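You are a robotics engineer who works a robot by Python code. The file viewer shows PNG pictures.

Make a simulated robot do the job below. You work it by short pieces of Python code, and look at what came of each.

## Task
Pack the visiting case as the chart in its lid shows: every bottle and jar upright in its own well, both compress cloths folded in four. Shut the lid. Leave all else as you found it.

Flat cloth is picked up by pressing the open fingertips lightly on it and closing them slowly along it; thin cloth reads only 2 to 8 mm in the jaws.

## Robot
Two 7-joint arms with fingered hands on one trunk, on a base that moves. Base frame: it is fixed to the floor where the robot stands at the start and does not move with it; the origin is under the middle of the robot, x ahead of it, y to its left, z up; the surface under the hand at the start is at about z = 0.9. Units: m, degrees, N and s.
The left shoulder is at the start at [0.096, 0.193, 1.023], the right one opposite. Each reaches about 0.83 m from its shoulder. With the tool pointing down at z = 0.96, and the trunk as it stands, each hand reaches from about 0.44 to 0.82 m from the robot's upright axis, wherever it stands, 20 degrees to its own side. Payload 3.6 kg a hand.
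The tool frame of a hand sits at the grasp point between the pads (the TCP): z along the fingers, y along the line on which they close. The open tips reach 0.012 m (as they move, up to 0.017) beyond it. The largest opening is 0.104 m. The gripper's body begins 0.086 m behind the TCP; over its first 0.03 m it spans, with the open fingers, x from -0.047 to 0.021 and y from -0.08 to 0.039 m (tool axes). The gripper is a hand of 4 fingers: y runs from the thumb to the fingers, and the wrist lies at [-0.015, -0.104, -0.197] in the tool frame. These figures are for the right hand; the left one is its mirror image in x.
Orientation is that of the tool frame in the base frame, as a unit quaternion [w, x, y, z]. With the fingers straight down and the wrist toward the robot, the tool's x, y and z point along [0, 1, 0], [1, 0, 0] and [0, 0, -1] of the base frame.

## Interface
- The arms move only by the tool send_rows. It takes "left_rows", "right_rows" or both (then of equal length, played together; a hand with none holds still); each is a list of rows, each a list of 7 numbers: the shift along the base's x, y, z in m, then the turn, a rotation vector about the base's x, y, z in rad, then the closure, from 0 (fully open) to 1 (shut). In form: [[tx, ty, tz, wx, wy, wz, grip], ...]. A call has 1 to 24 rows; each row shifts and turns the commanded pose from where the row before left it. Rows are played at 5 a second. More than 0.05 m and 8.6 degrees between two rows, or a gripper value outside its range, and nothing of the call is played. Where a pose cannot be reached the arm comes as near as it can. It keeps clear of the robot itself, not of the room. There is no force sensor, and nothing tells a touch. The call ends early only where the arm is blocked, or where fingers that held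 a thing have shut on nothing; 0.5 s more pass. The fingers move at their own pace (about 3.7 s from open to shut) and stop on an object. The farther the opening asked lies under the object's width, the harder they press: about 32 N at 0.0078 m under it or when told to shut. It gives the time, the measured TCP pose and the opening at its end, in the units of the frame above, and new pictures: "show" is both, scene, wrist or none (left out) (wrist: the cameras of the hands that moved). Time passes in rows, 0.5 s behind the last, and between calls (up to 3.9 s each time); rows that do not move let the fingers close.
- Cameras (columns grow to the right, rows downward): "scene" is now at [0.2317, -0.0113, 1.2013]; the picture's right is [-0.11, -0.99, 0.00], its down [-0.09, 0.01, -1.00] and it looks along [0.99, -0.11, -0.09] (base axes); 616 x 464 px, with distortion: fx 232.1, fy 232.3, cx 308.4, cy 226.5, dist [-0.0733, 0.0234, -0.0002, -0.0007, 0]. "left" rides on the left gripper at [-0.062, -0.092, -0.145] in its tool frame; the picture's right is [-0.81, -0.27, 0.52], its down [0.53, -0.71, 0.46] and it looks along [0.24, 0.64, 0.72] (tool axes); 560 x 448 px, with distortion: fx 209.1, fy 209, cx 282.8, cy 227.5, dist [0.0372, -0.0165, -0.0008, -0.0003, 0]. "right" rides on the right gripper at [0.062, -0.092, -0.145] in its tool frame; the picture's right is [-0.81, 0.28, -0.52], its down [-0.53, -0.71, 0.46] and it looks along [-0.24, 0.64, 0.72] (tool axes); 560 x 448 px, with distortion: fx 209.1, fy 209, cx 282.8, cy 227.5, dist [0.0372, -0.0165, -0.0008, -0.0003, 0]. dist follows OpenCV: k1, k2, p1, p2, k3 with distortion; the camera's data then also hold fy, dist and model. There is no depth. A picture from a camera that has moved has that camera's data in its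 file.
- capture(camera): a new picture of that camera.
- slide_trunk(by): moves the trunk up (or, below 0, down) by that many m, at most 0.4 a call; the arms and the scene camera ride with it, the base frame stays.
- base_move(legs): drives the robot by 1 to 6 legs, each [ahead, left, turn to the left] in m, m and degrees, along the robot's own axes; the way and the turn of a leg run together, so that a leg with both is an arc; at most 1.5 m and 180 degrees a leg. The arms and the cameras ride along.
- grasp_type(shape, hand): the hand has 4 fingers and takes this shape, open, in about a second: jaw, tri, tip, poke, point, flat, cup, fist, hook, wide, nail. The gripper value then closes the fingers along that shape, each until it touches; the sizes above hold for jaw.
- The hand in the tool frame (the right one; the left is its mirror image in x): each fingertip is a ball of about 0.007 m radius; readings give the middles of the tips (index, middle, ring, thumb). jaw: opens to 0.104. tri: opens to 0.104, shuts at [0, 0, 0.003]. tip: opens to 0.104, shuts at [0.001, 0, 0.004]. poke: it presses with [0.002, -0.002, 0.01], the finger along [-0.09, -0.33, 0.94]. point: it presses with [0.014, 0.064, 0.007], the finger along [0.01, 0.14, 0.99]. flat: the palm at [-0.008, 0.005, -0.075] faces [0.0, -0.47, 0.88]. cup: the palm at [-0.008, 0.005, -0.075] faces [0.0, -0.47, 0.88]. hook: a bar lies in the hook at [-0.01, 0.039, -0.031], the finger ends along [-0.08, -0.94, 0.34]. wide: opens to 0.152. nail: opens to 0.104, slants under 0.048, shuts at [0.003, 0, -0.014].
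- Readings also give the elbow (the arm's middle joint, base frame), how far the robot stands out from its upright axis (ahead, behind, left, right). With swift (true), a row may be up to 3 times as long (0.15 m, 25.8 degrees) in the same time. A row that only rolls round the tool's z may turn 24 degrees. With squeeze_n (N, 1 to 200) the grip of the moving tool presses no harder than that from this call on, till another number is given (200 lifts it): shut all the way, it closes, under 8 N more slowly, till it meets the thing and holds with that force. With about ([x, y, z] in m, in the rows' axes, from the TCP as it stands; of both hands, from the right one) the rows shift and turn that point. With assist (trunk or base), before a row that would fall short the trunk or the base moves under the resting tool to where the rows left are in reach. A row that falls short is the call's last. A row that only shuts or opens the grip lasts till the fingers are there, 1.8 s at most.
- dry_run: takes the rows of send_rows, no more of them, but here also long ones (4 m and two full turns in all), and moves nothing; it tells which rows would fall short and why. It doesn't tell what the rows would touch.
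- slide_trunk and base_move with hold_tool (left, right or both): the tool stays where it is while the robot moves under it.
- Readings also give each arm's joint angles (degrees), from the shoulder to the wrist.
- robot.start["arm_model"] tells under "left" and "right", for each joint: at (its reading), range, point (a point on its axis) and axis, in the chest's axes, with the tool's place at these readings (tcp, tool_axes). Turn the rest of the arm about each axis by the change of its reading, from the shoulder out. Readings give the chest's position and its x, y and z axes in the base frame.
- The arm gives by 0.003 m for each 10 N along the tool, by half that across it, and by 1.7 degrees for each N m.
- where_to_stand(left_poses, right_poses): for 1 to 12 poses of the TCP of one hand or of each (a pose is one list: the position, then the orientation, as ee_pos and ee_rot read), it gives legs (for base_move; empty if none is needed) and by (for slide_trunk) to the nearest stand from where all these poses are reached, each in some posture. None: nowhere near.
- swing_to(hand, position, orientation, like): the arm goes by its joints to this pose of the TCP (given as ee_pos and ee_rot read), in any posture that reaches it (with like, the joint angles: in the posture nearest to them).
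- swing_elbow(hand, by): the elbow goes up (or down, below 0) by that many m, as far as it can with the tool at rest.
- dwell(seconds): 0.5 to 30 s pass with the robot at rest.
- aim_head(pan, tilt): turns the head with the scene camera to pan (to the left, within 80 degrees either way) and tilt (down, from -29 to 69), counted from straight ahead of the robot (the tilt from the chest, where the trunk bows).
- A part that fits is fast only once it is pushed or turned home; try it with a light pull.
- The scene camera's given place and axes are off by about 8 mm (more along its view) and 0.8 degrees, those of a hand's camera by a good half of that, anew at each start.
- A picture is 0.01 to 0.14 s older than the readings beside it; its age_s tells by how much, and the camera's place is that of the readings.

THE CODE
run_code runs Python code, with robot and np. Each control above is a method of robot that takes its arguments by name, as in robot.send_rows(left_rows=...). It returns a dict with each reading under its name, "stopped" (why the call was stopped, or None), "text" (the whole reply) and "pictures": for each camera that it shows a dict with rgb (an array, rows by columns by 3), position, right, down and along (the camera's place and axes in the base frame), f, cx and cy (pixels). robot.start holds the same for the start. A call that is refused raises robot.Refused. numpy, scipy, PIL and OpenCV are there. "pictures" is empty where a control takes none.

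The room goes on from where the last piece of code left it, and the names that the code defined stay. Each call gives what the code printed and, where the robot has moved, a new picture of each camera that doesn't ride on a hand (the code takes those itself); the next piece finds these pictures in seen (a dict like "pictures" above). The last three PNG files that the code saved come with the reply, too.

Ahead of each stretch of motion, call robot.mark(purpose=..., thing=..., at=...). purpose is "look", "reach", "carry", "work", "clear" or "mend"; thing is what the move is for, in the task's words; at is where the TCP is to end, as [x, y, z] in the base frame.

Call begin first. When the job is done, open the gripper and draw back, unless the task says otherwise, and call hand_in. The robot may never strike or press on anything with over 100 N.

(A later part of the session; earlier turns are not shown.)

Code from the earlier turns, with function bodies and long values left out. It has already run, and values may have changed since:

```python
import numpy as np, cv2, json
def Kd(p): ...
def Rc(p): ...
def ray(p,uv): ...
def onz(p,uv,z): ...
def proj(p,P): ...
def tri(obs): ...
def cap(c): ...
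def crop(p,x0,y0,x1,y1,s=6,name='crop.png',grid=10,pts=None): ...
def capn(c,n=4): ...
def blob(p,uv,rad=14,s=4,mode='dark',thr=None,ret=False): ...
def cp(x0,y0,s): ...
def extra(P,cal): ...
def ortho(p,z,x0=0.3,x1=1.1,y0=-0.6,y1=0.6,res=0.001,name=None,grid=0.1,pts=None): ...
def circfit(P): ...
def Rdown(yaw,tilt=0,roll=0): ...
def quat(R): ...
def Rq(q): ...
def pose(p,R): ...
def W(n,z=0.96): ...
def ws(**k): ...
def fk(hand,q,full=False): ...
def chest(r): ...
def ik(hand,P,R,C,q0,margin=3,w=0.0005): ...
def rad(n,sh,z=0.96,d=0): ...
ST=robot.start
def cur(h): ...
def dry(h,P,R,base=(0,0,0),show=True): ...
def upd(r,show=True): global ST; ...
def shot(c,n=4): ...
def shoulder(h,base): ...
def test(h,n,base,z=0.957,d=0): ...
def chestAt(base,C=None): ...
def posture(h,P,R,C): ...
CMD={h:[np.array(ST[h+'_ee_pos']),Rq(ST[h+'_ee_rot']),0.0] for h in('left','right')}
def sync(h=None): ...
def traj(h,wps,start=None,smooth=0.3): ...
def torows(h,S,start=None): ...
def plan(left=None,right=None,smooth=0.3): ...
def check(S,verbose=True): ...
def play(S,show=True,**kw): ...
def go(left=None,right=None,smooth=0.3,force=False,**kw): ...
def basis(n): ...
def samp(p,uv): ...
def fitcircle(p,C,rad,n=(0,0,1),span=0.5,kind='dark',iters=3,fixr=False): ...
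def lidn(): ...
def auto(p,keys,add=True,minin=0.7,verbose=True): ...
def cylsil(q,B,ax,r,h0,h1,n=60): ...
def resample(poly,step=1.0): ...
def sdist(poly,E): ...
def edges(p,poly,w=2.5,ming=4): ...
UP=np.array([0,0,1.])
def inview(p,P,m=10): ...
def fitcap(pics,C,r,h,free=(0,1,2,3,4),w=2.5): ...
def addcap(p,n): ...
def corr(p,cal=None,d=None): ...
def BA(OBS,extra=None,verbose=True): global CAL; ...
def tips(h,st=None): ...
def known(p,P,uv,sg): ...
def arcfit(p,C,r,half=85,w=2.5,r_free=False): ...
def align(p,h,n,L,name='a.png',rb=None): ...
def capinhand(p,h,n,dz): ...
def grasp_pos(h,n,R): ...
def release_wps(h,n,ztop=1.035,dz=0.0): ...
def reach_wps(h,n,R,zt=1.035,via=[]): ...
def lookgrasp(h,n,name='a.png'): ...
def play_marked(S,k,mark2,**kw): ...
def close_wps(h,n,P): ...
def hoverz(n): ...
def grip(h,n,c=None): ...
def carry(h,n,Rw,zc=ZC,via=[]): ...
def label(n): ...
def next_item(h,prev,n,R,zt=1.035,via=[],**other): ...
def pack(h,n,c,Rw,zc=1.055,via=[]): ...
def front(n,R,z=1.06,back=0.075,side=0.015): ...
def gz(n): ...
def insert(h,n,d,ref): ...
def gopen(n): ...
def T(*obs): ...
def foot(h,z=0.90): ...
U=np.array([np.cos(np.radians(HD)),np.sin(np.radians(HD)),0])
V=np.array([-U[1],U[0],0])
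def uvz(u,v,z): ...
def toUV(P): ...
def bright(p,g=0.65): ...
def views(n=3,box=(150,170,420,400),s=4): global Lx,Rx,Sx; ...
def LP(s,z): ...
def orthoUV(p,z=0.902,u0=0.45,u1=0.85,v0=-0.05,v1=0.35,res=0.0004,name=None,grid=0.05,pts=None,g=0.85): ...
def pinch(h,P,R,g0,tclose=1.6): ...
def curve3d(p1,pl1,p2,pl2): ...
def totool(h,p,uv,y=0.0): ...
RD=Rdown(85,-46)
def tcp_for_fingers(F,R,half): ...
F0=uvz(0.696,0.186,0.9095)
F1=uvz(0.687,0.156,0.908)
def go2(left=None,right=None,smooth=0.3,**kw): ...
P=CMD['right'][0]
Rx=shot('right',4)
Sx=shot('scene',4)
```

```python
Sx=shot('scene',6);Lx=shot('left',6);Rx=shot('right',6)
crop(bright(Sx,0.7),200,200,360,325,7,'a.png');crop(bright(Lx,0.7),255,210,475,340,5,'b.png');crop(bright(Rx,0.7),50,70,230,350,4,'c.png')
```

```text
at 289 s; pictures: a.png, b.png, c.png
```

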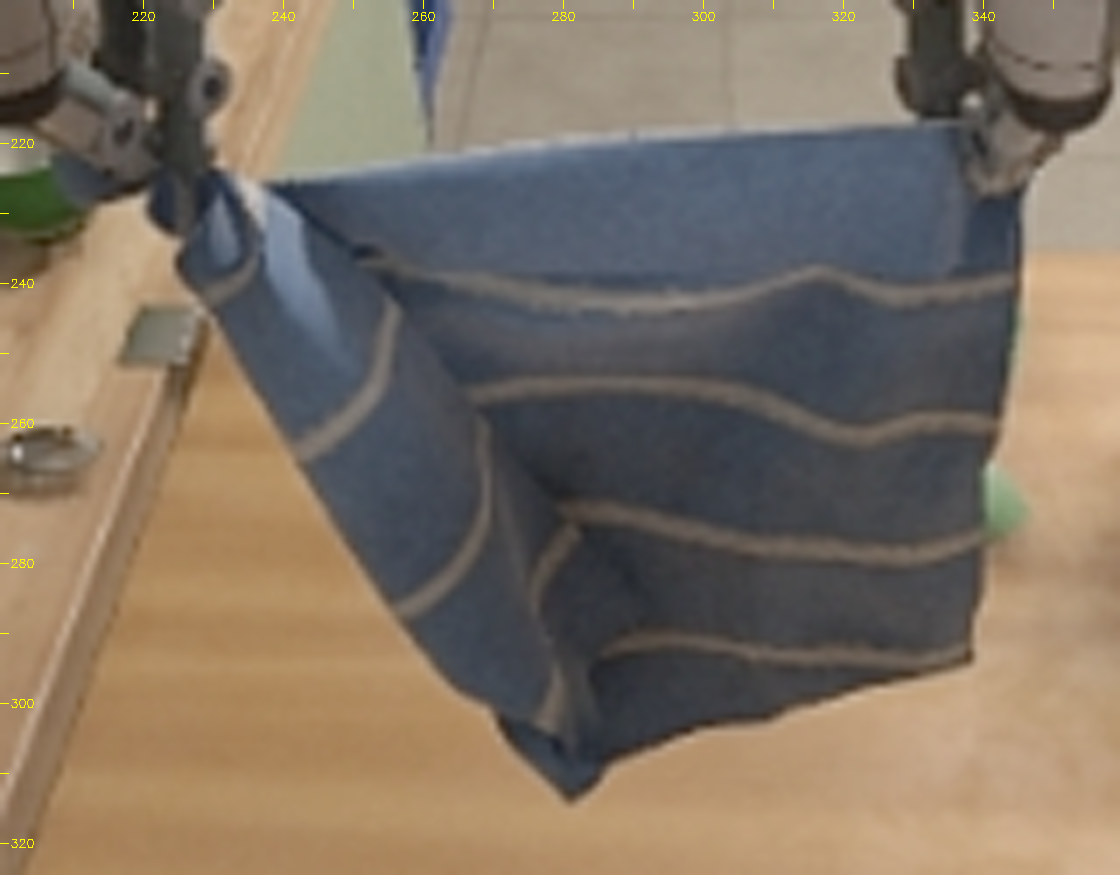

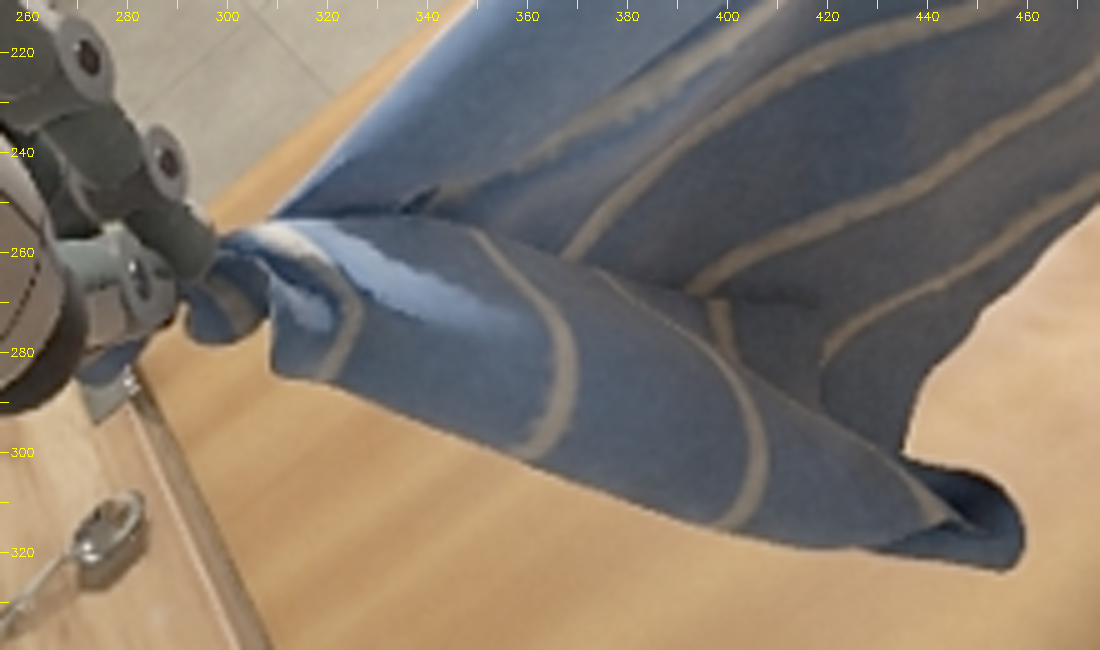

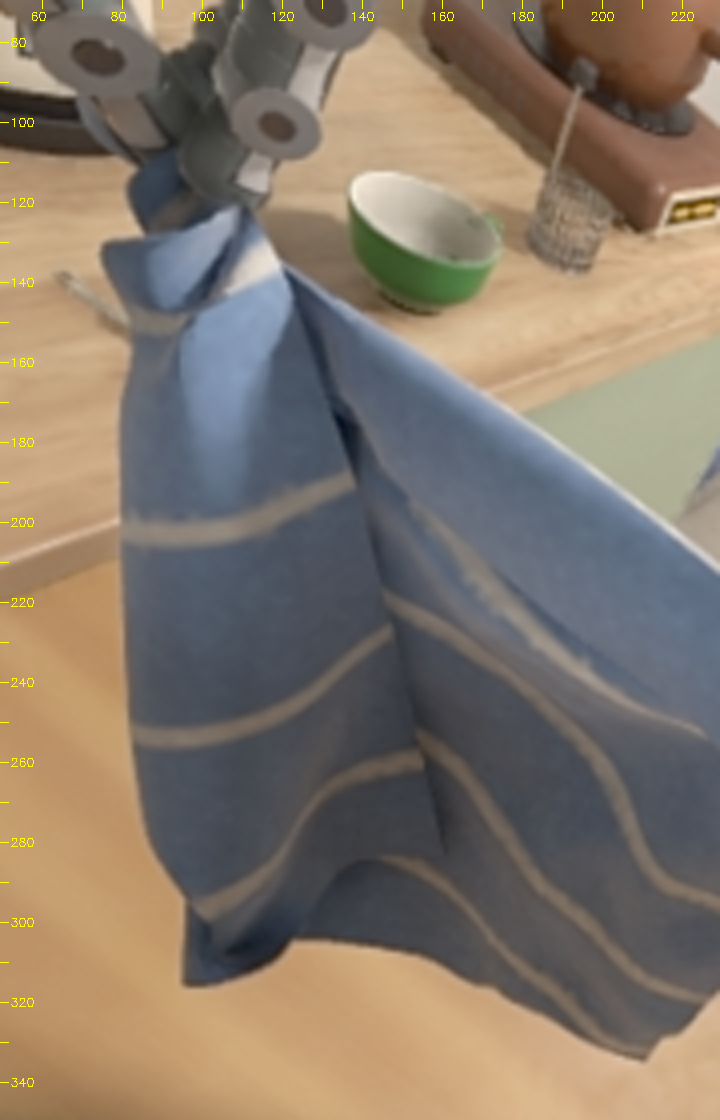

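```python
robot.mark(purpose='work',thing='blue compress cloth: unwind the left corner',at=uvz(0.68,0.225,1.21).tolist())
go2(left=[(uvz(0.68,0.22,1.21),Rdown(-60,10),1,0.1),(uvz(0.68,0.225,1.21),Rdown(-115,10),1,0.1)])
views(box=(170,150,420,380),s=4)
```

```text
t=292.3 left at [0.6314 0.3387 1.2101] err [ 0.8 -1.   0.1] rot [-0.  -0.2 -0.2] open 0.0 q [99.1, 40.7, -69.0, 77.4, 132.3, -102.3, -76.1] elb [0.443, 0.548, 1.297]
at 293 s; pictures: scene, a.png, b.png, c.png
```

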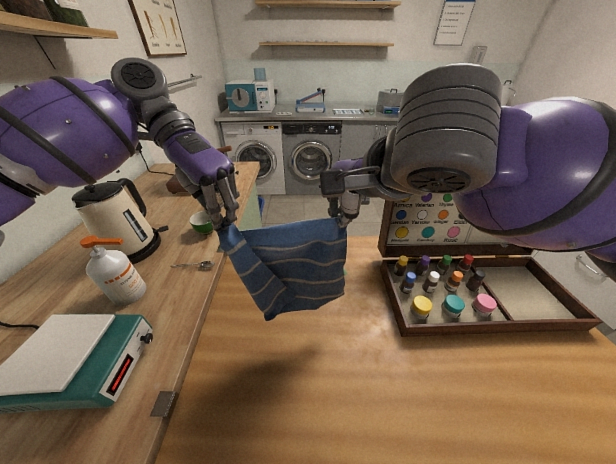

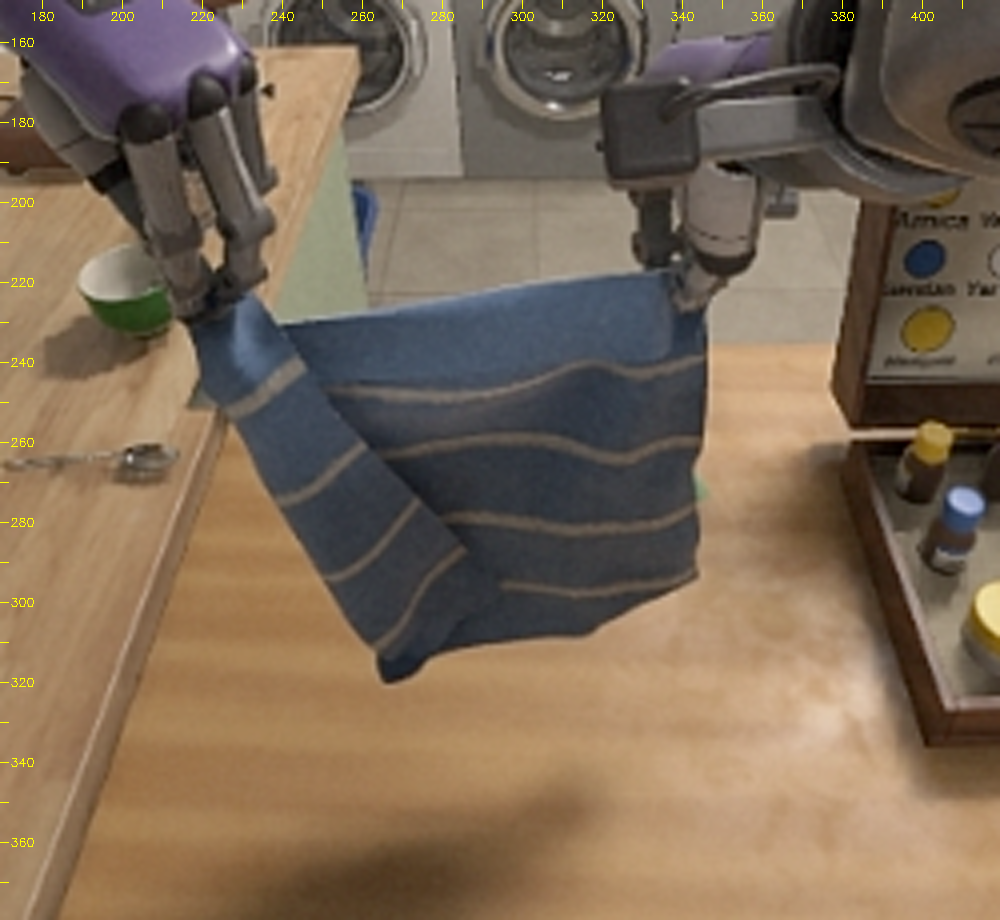

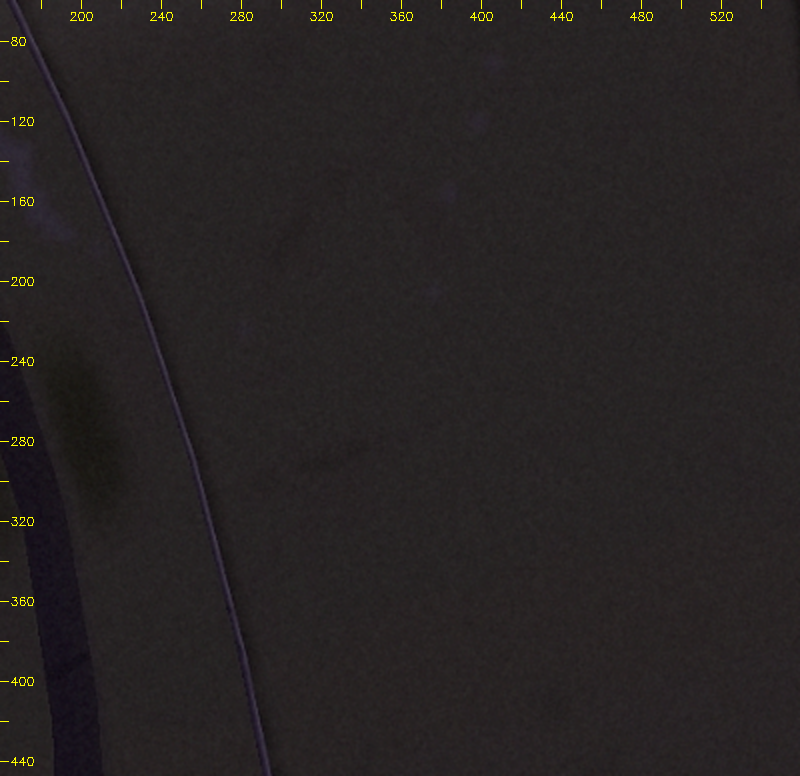

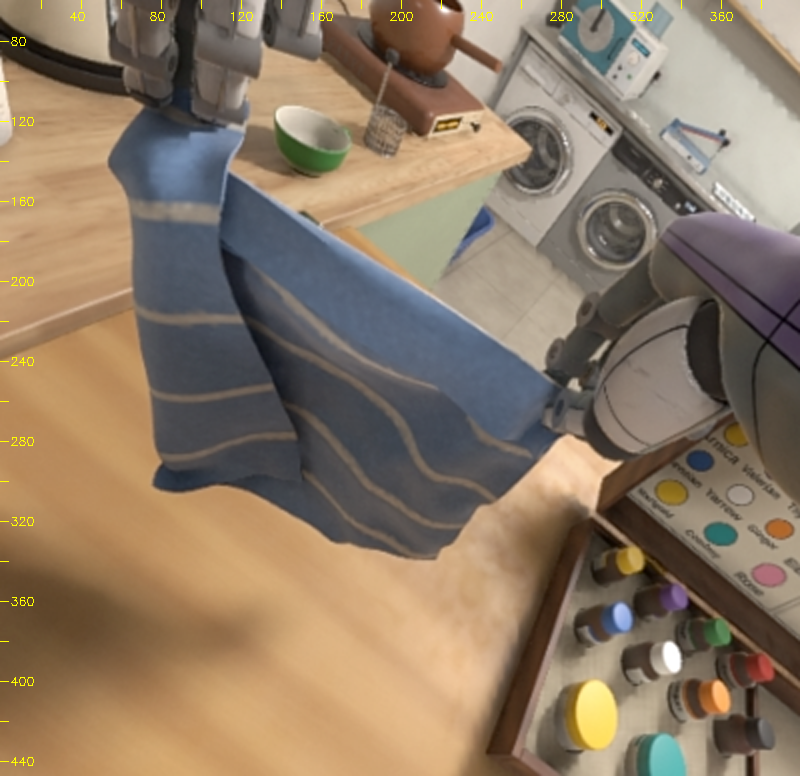

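```python
robot.mark(purpose='mend',thing='blue compress cloth: change to the free corner',at=uvz(0.69,-0.04,1.07).tolist())
RG=Rdown(15,0,45)
go2(left=[(uvz(0.68,0.20,1.275),Rdown(-100,18),1,0.08,1.5)],
    right=[(uvz(0.72,0.07,1.10),Rdown(22,5,15),1,0.1,1.5),(None,None,0.72,0.1,1.1),(uvz(0.69,-0.04,1.08),RG,0.55,0.1,1.0)])
views(box=(190,150,420,380),s=4)
crop(bright(Rx,0.8),0,0,560,448,2,'c.png',grid=20)
```

```text
t=298.1 left at [0.6355 0.3149 1.2744] err [ 0.6 -0.1 -0.6] rot [-0.1 -0.1 -0.1] open 0.0 q [102.0, 43.9, -65.9, 80.6, 138.3, -91.7, -61.3] elb [0.429, 0.56, 1.312]
t=298.1 right at [0.6865 0.0799 1.0798] err [ 0.  -0.5 -0.2] rot [ 0.1  0.  -0.1] open 0.0437 q [57.0, 69.7, -56.3, 120.8, 75.7, -34.2, 56.4] elb [0.443, -0.317, 1.217]
at 299 s; pictures: scene, a.png, b.png, c.png
```

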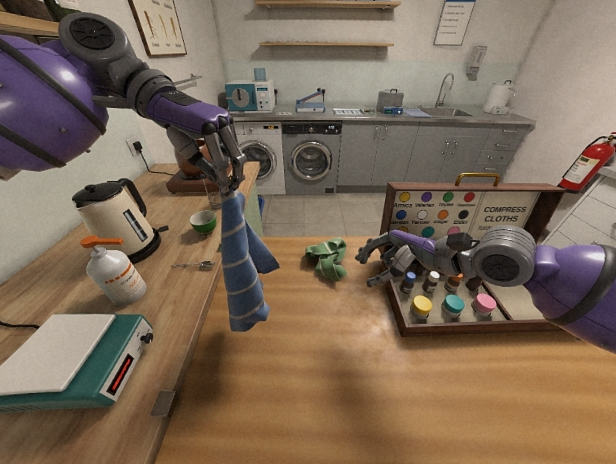

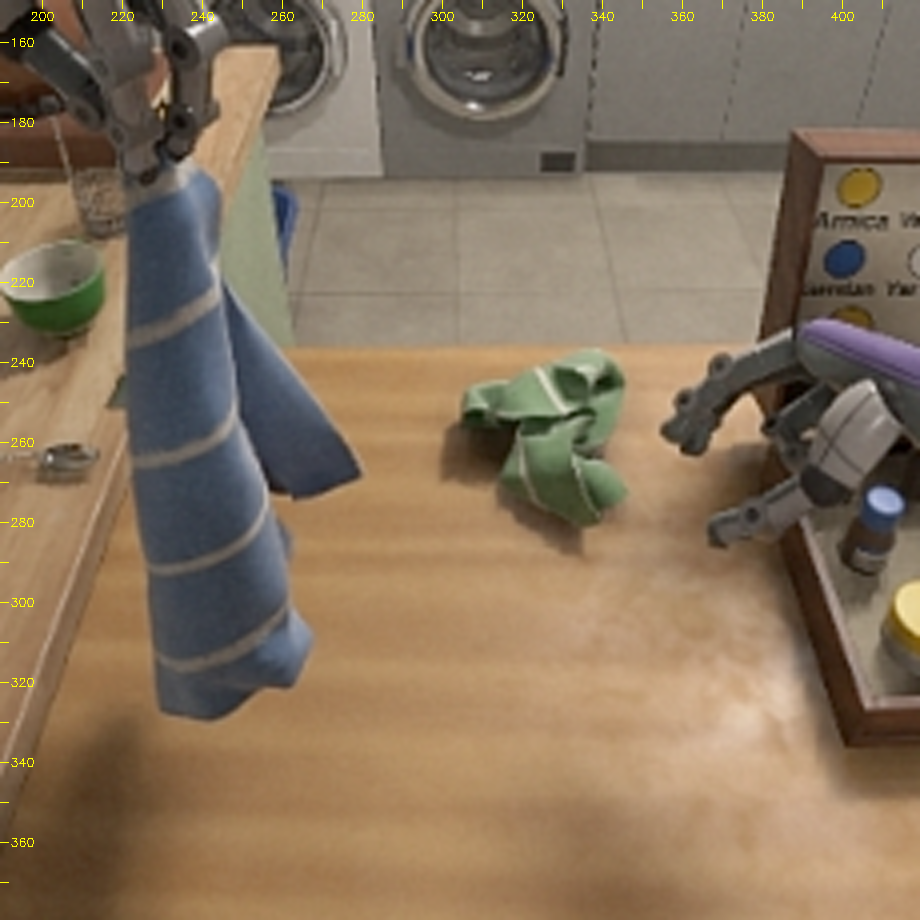

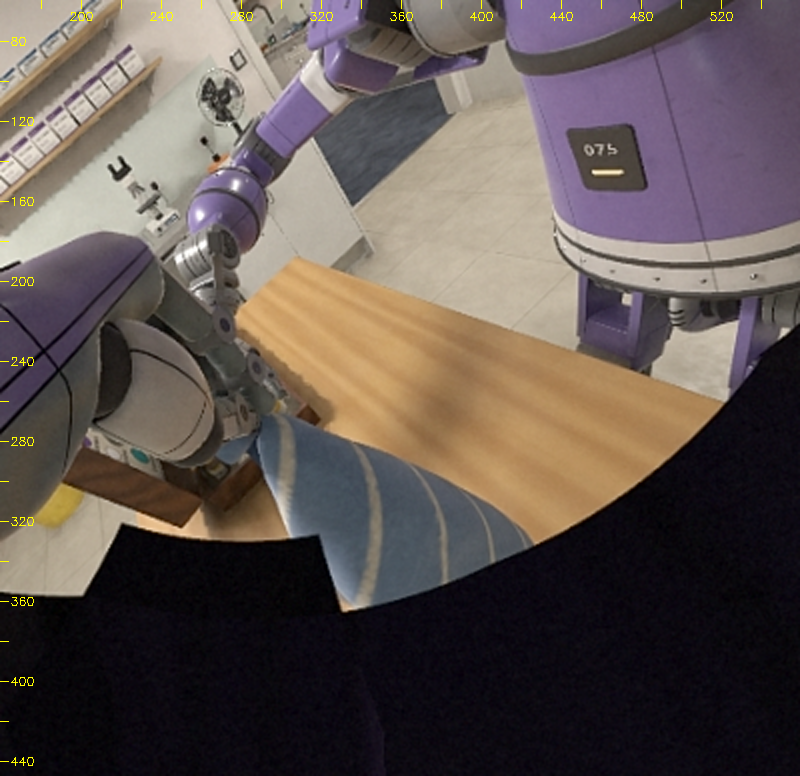

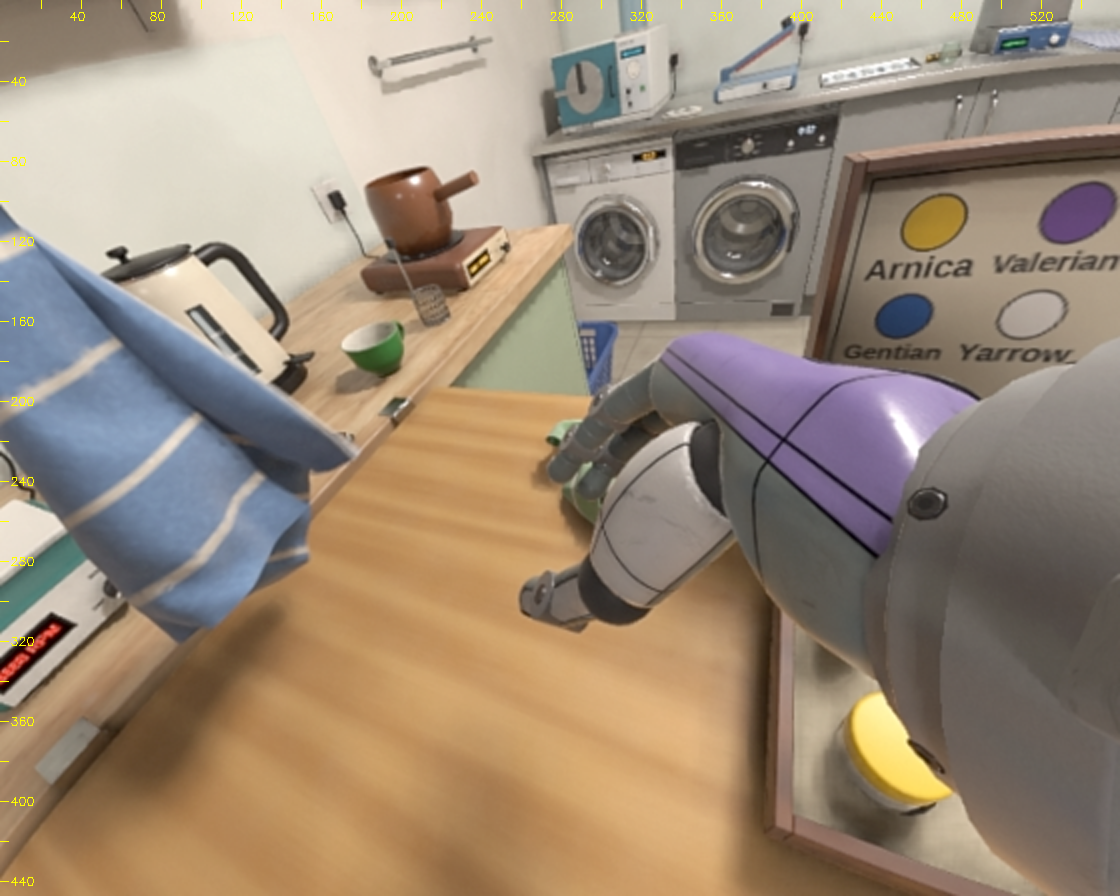

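```python
Sx=shot('scene',6);Rx=shot('right',6)
crop(bright(Sx,0.7),205,185,305,340,7,'a.png');crop(bright(Rx,0.8),0,95,200,330,5,'c.png')
```

```text
at 300 s; pictures: a.png, c.png
```

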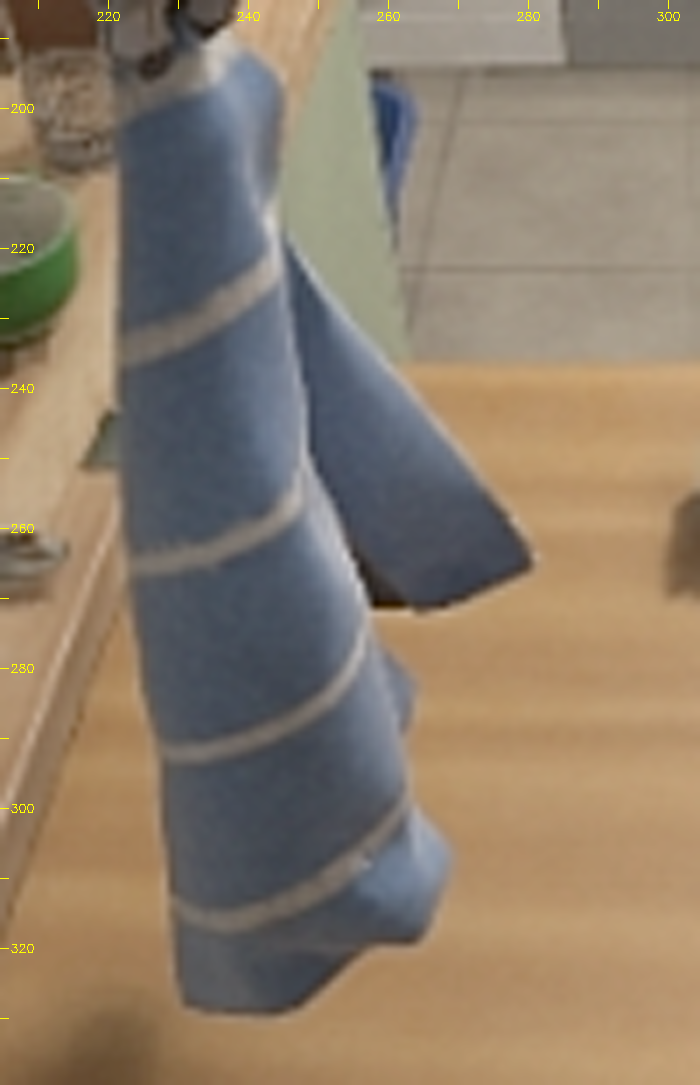

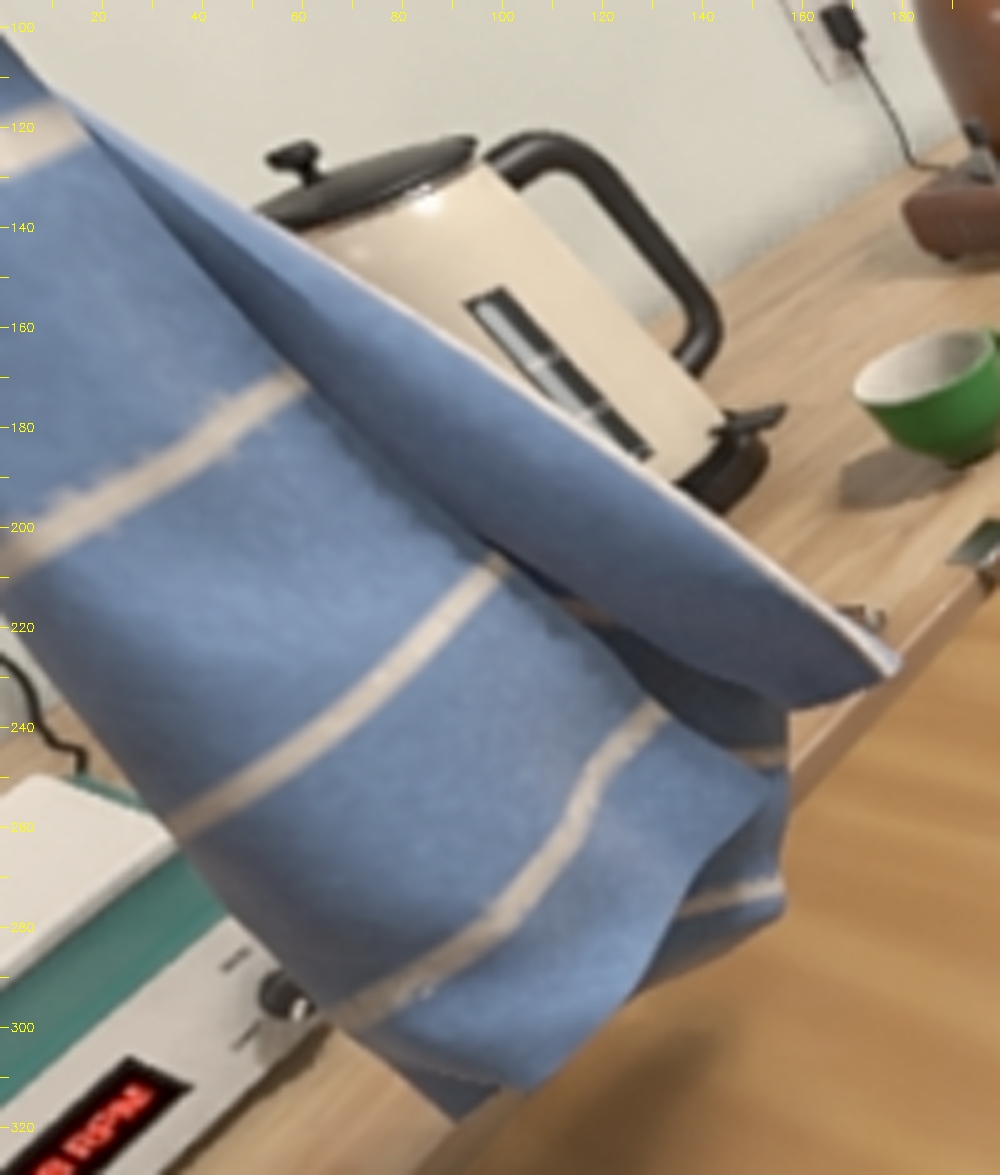

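```python
sa=cp(205,185,7);sc=cp(0,95,5)
Cp=T((Sx,sa(417,685)),(Rx,sc(767,779)));print('C',toUV(Cp),np.linalg.norm(Cp-cur('left')[0]))
Dq=T((Sx,sa(534,566)),(Rx,sc(903,663)));print('D',toUV(Dq),np.linalg.norm(Dq-cur('left')[0]))
print('stripe5');s5=curve3d(Sx,[sa(*q) for q in[(405,800),(360,855),(300,900),(230,918)]],Rx,[sc(*q) for q in[(660,705),(600,770),(565,850),(500,920),(420,975),(345,1018)]])
print('stripe4');s4=curve3d(Sx,[sa(*q) for q in[(366,630),(335,690),(270,735)]],Rx,[sc(*q) for q in[(503,560),(400,665),(300,755),(180,840)]])
print('hem');s6=curve3d(Sx,[sa(*q) for q in[(453,855),(425,940)]],Rx,[sc(*q) for q in[(767,779),(700,870),(665,930),(630,995),(535,1090)]])
print(toUV(T((Sx,sa(425,940)),(Rx,sc(535,1090)))))
```

```text
[0.6548 0.2913 1.0323] [[-0.1, -0.6], [-0.0, 0.9]]
C [0.69545751 0.17311722 1.03234806] 0.24397137468395916
[0.6942 0.263  1.0499] [[-0.1, -0.9], [-0.1, 1.5]]
D [0.72932386 0.13847722 1.04992318] 0.23775377121340963
stripe5
[0.6312 0.1638 1.0638] 0.0
[0.6158 0.1736 1.0619] 0.0
[0.606  0.1882 1.0571] 0.4
[0.6077 0.209  1.0451] 0.1
stripe4
[0.6468 0.1695 1.1142] 0.1
[0.6302 0.1749 1.1115] 0.0
[0.621  0.1901 1.1058] 0.0
hem
[0.6349 0.1549 1.032 ] 0.0
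[0.6104 0.1599 1.0297] 0.0
[0.573  0.2633 1.0299] [[0.0, 0.1], [0.0, -0.2]]
[0.61003952 0.15977563 1.02991143]
at 300 s; pictures: none, as the robot has not moved
```

```python
def Rhor(az,el,hand='right'):
    a=np.radians(az);e=np.radians(el); s=-1 if hand=='right' else 1
    z=(U*np.cos(a)+V*np.sin(a))*np.cos(e)+UP*np.sin(e); y=U*np.cos(a+s*np.pi/2)+V*np.sin(a+s*np.pi/2)
    return np.array([np.cross(y,z),y,z]).T
RG=Rhor(120,10)
Fpre=uvz(0.708,0.118,1.098)
P=tcp_for_fingers(Fpre,RG,0.033)
robot.mark(purpose='reach',thing='blue compress cloth, neighbouring corner',at=tcp_for_fingers(uvz(0.708,0.19,1.098),RG,0.033).tolist())
go2(left=[(uvz(0.68,0.20,1.325),None,1,0.04)],right=[(P,RG,0.5,0.08,1.6)])
print(toUV(tips('right')).round(3))
robot.dwell(seconds=1.0) if False else None
Sx=shot('scene',4);Rx=shot('right',4)
crop(bright(Sx,0.7),205,150,365,320,6,'a.png');crop(bright(Rx,0.8),60,80,380,400,3,'c.png',grid=20)
```

```text
t=302.5 left at [0.6354 0.3145 1.325 ] err [ 0.5 -0.5  0. ] rot [-0.1 -0.2 -0.1] open 0.0 q [108.7, 41.1, -65.6, 75.3, 140.7, -95.6, -57.9] elb [0.438, 0.549, 1.339]
t=302.5 right at [0.653  0.2152 1.0973] err [-0.7 -0.1 -0.1] rot [-0.  -0.2  0. ] open 0.0505 q [40.3, 31.5, -40.4, 86.3, 140.6, -51.7, 1.0] elb [0.466, -0.174, 1.065]
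[[0.707 0.117 1.107]
 [0.706 0.119 1.089]
 [0.7   0.051 1.062]
 [0.649 0.084 1.098]]
at 302 s; pictures: scene, a.png, c.png
```

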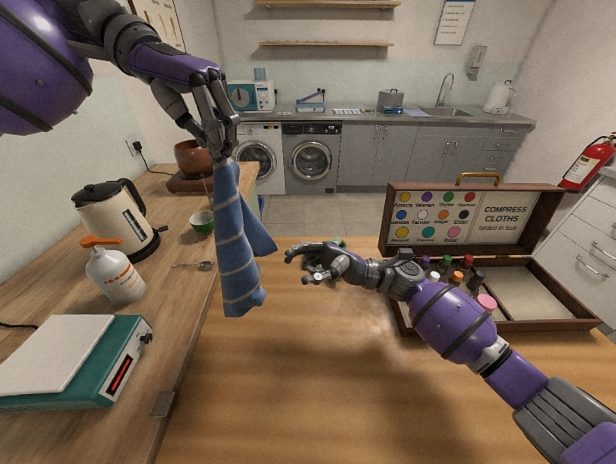

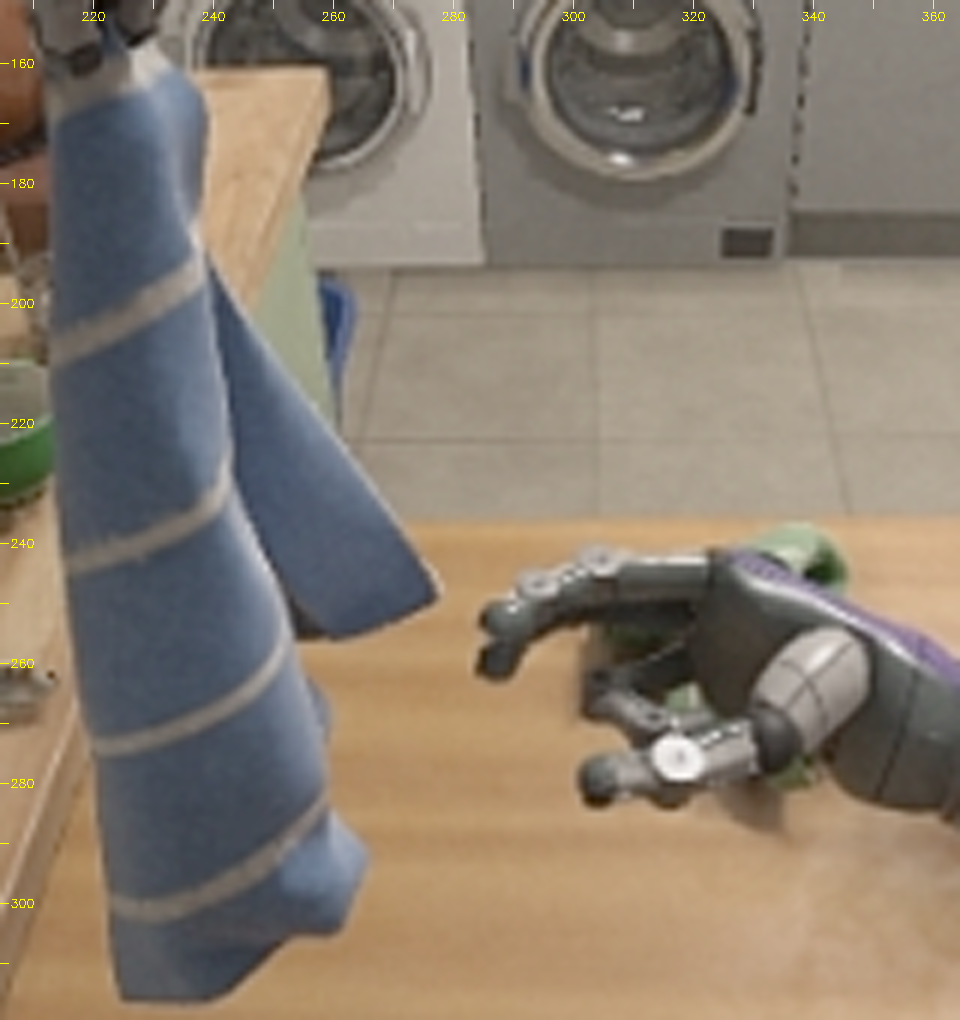

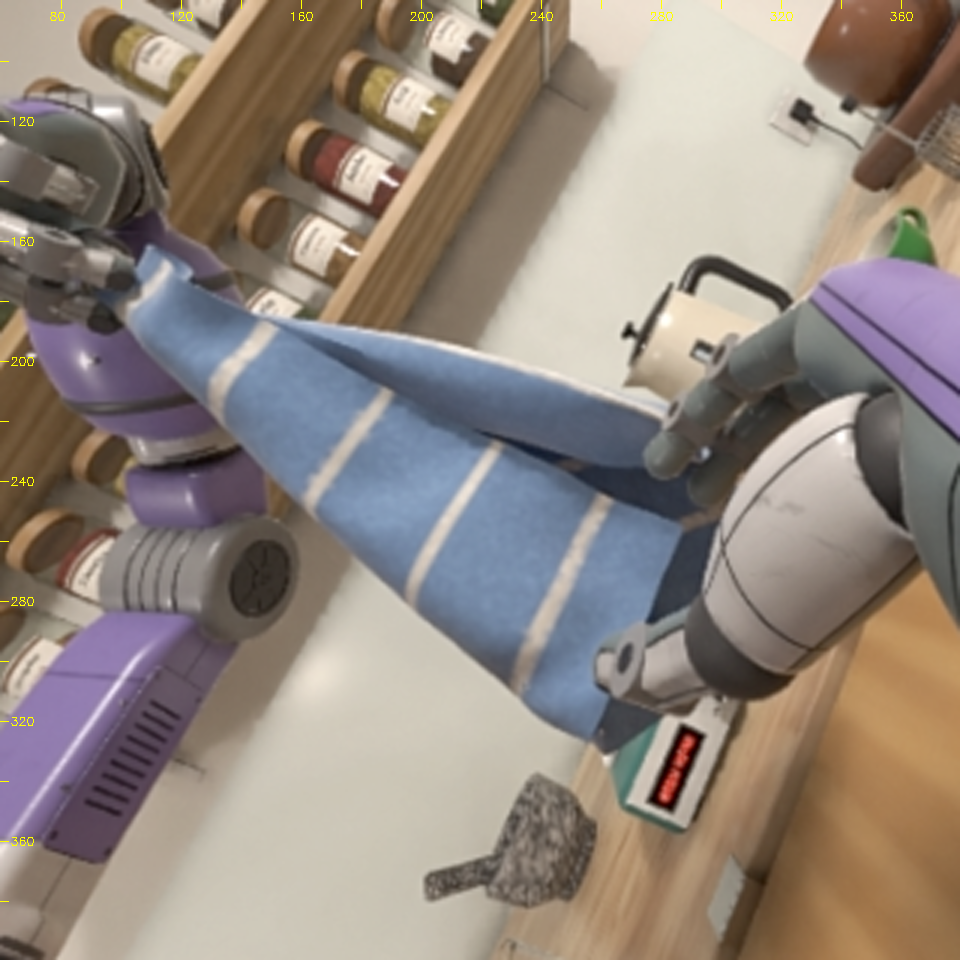

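```python
views(4)
print(tips('right'))
print(CMD)
```

```text
[[0.67625003 0.23754408 1.10659505]
 [0.67479861 0.23997048 1.08931918]
 [0.68091968 0.17153059 1.06239105]
 [0.62453546 0.19575616 1.09799782]]
{'left': [array([0.63493964, 0.31504231, 1.325     ]), array([[ 9.84807753e-01, -1.65149231e-01, -5.36602379e-02],
       [-1.73648178e-01, -9.36607831e-01, -3.04322332e-01],
       [ 4.16333634e-17,  3.09016994e-01, -9.51056516e-01]]), 1.0], 'right': [array([0.65368952, 0.21529781, 1.09739223]), array([[ 1.11618897e-01,  7.66044443e-01, -6.33022222e-01],
       [-1.33022222e-01,  6.42787610e-01,  7.54406507e-01],
       [ 9.84807753e-01, -2.77555756e-16,  1.73648178e-01]]), 0.5]}
at 302 s; pictures: a.png, b.png, c.png
```

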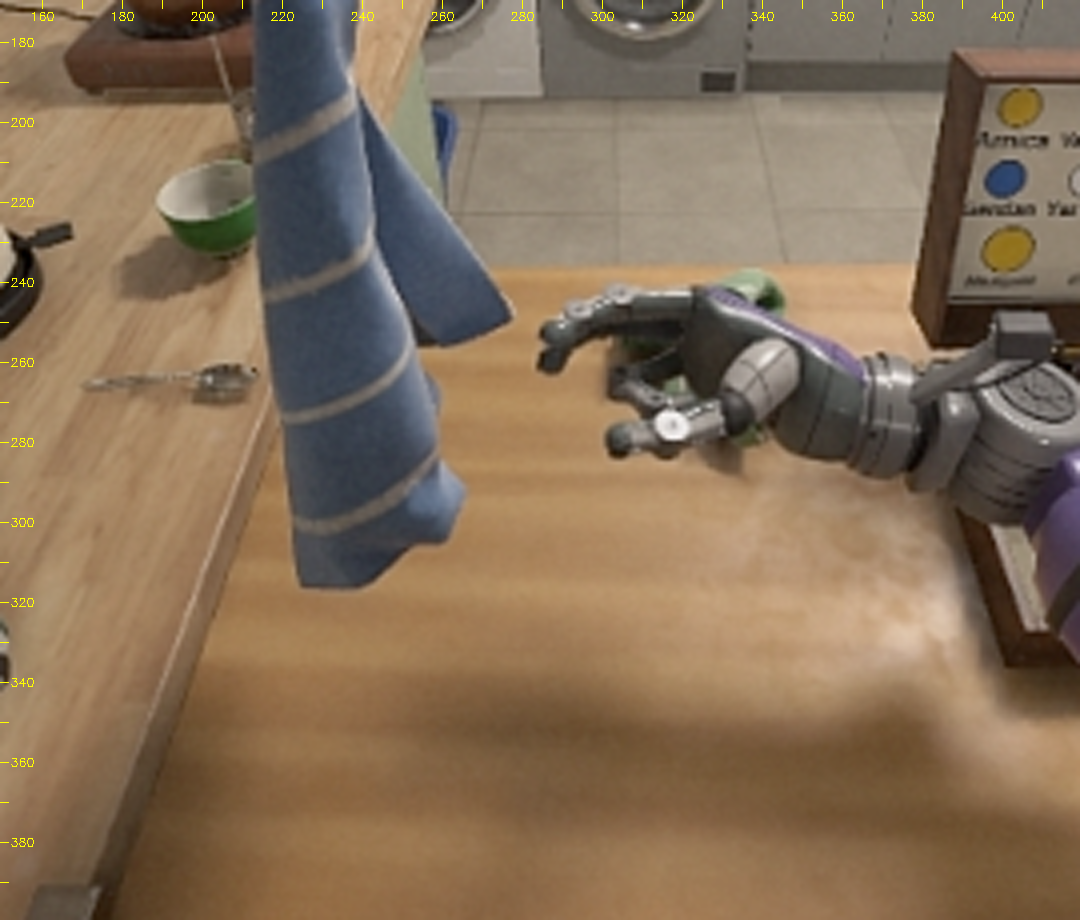

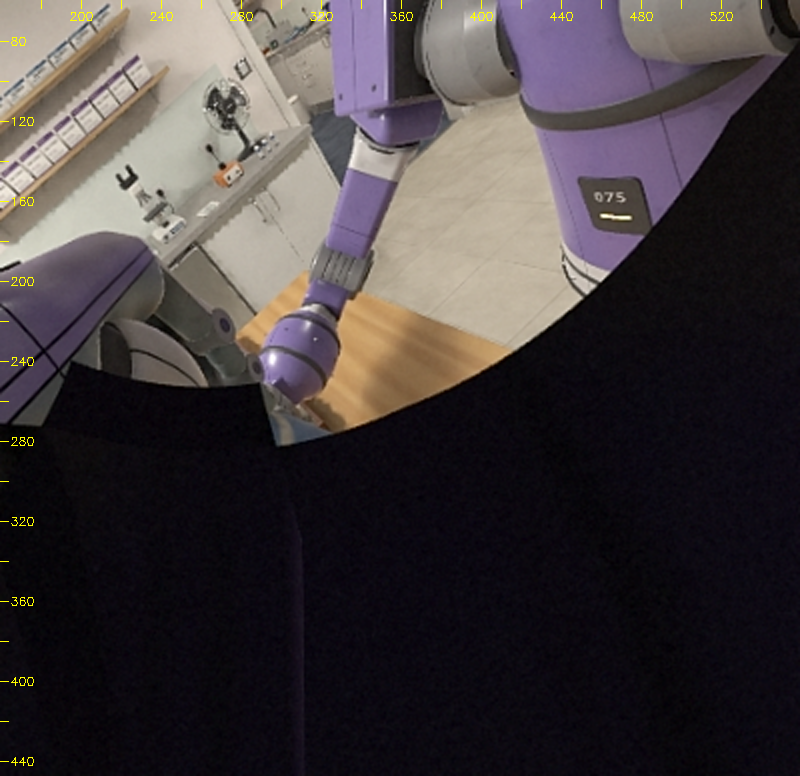

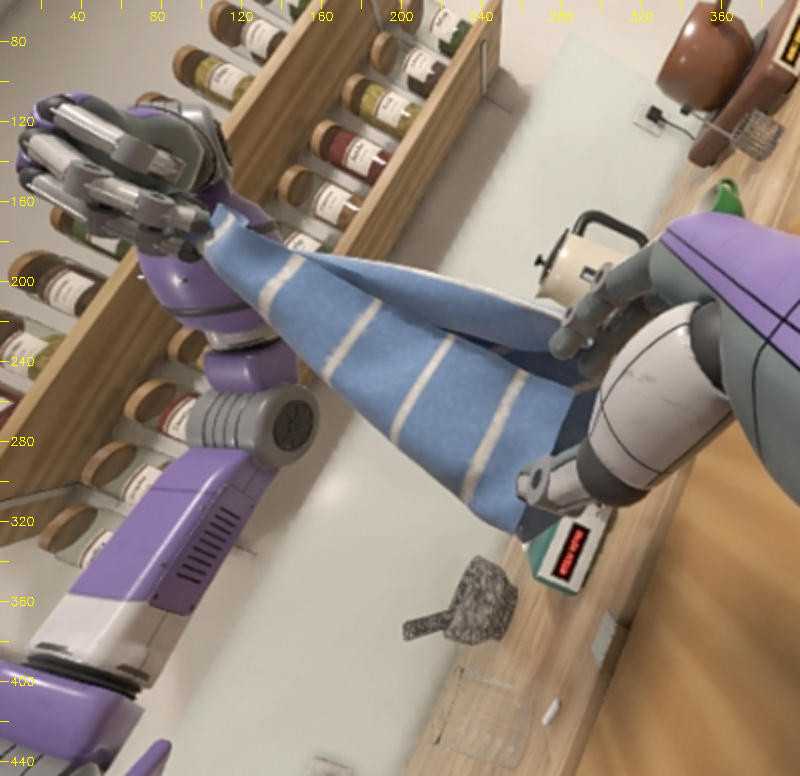

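```python
C=T((Sx,(259.5,268)),(Rx,(286,253))); print(toUV(C))
F=uvz(0.708,0.19,1.098)
crop(bright(Sx,0.8),200,180,320,330,7,'a.png',pts=proj(corr(Sx),np.array([C,F])))
crop(bright(Rx,0.8),200,190,340,345,6,'c.png',pts=proj(corr(Rx),np.array([C,F])))
crop(bright(Sx,0.8),150,0,420,330,3,'b.png')
print(toUV(tips('right')))
```

```text
[0.6529 0.2936 1.0811] [[-0.0, -0.9], [0.4, 1.3]]
[0.69398808 0.17577608 1.08111558]
[[0.70722537 0.11650567 1.10659505]
 [0.70621734 0.11914724 1.08931918]
 [0.70036095 0.0506842  1.06239105]
 [0.64904006 0.08433274 1.09799782]]
at 302 s; pictures: a.png, c.png, b.png
```

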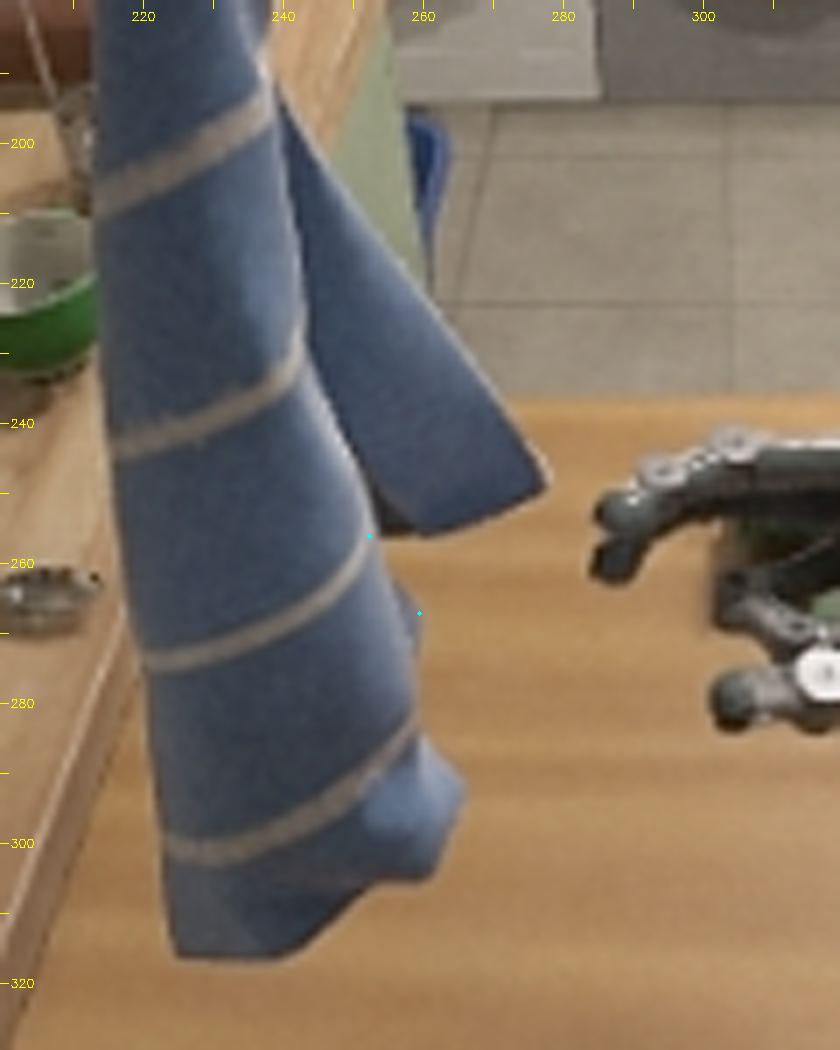

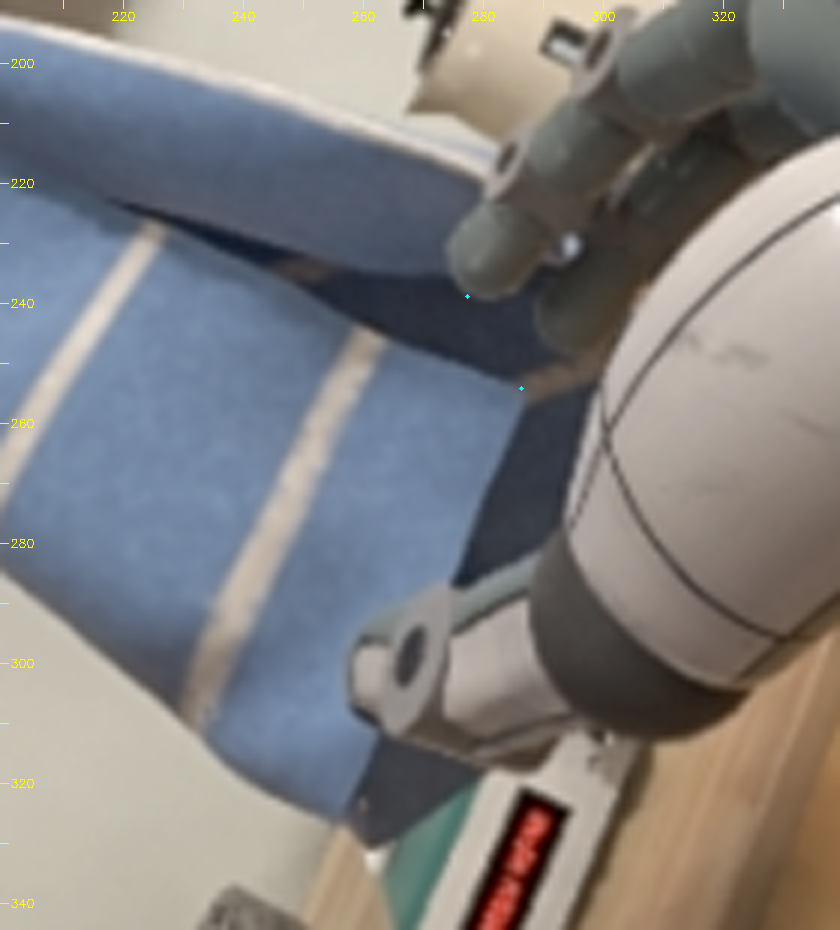

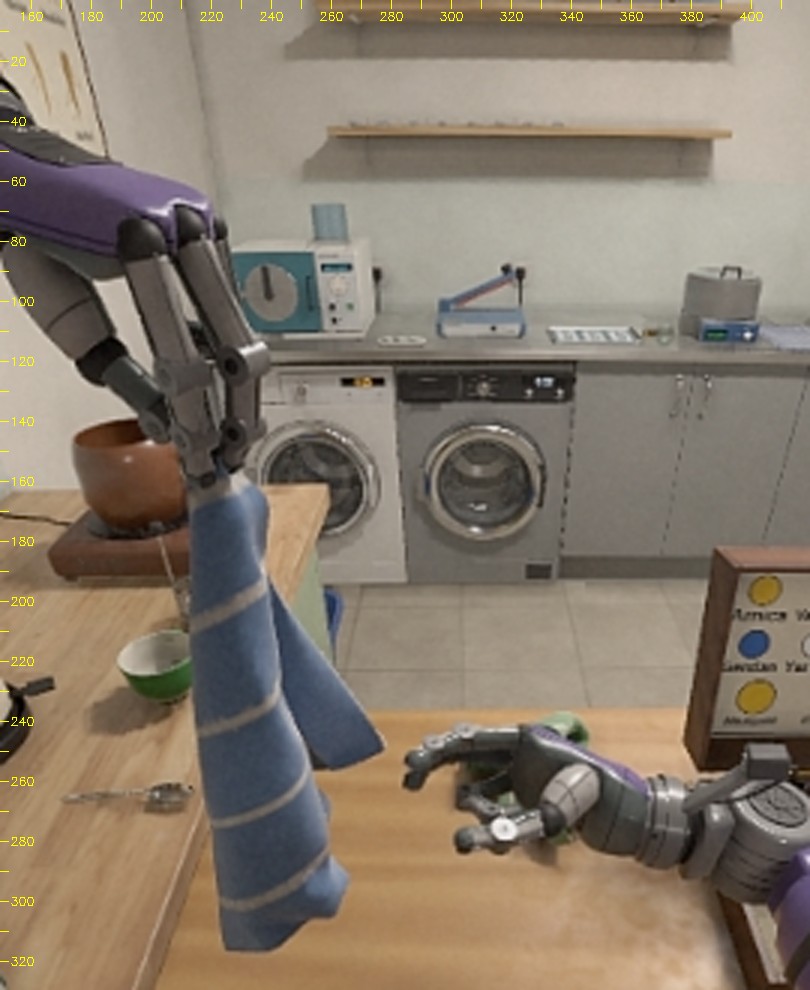

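```python
RG=Rhor(120,10)
Pg=tcp_for_fingers(uvz(0.707,0.192,1.099),RG,0.033)
robot.mark(purpose='reach',thing='blue compress cloth',at=Pg.tolist())
r=go2(right=[(Pg,RG,0.5,0.08),(None,None,0.5,0.1,0.3)])
print(r['stopped'],toUV(tips('right')))
views(4,(180,160,380,340),5)
crop(bright(Rx,0.8),200,190,340,345,6,'b.png')
```

```text
t=304.4 right at [0.6394 0.288  1.0981] err [-0.5  0.  -0.3] rot [-0.1 -0.3 -0.1] open 0.0505 q [43.0, 23.7, -45.9, 85.3, 135.9, -44.1, 2.4] elb [0.478, -0.131, 1.057]
None [[0.70650455 0.19053107 1.10736407]
 [0.70550436 0.19314008 1.09008279]
 [0.69952828 0.12463432 1.06328993]
 [0.64826237 0.15844687 1.09882046]]
at 305 s; pictures: scene, a.png, c.png, b.png
```

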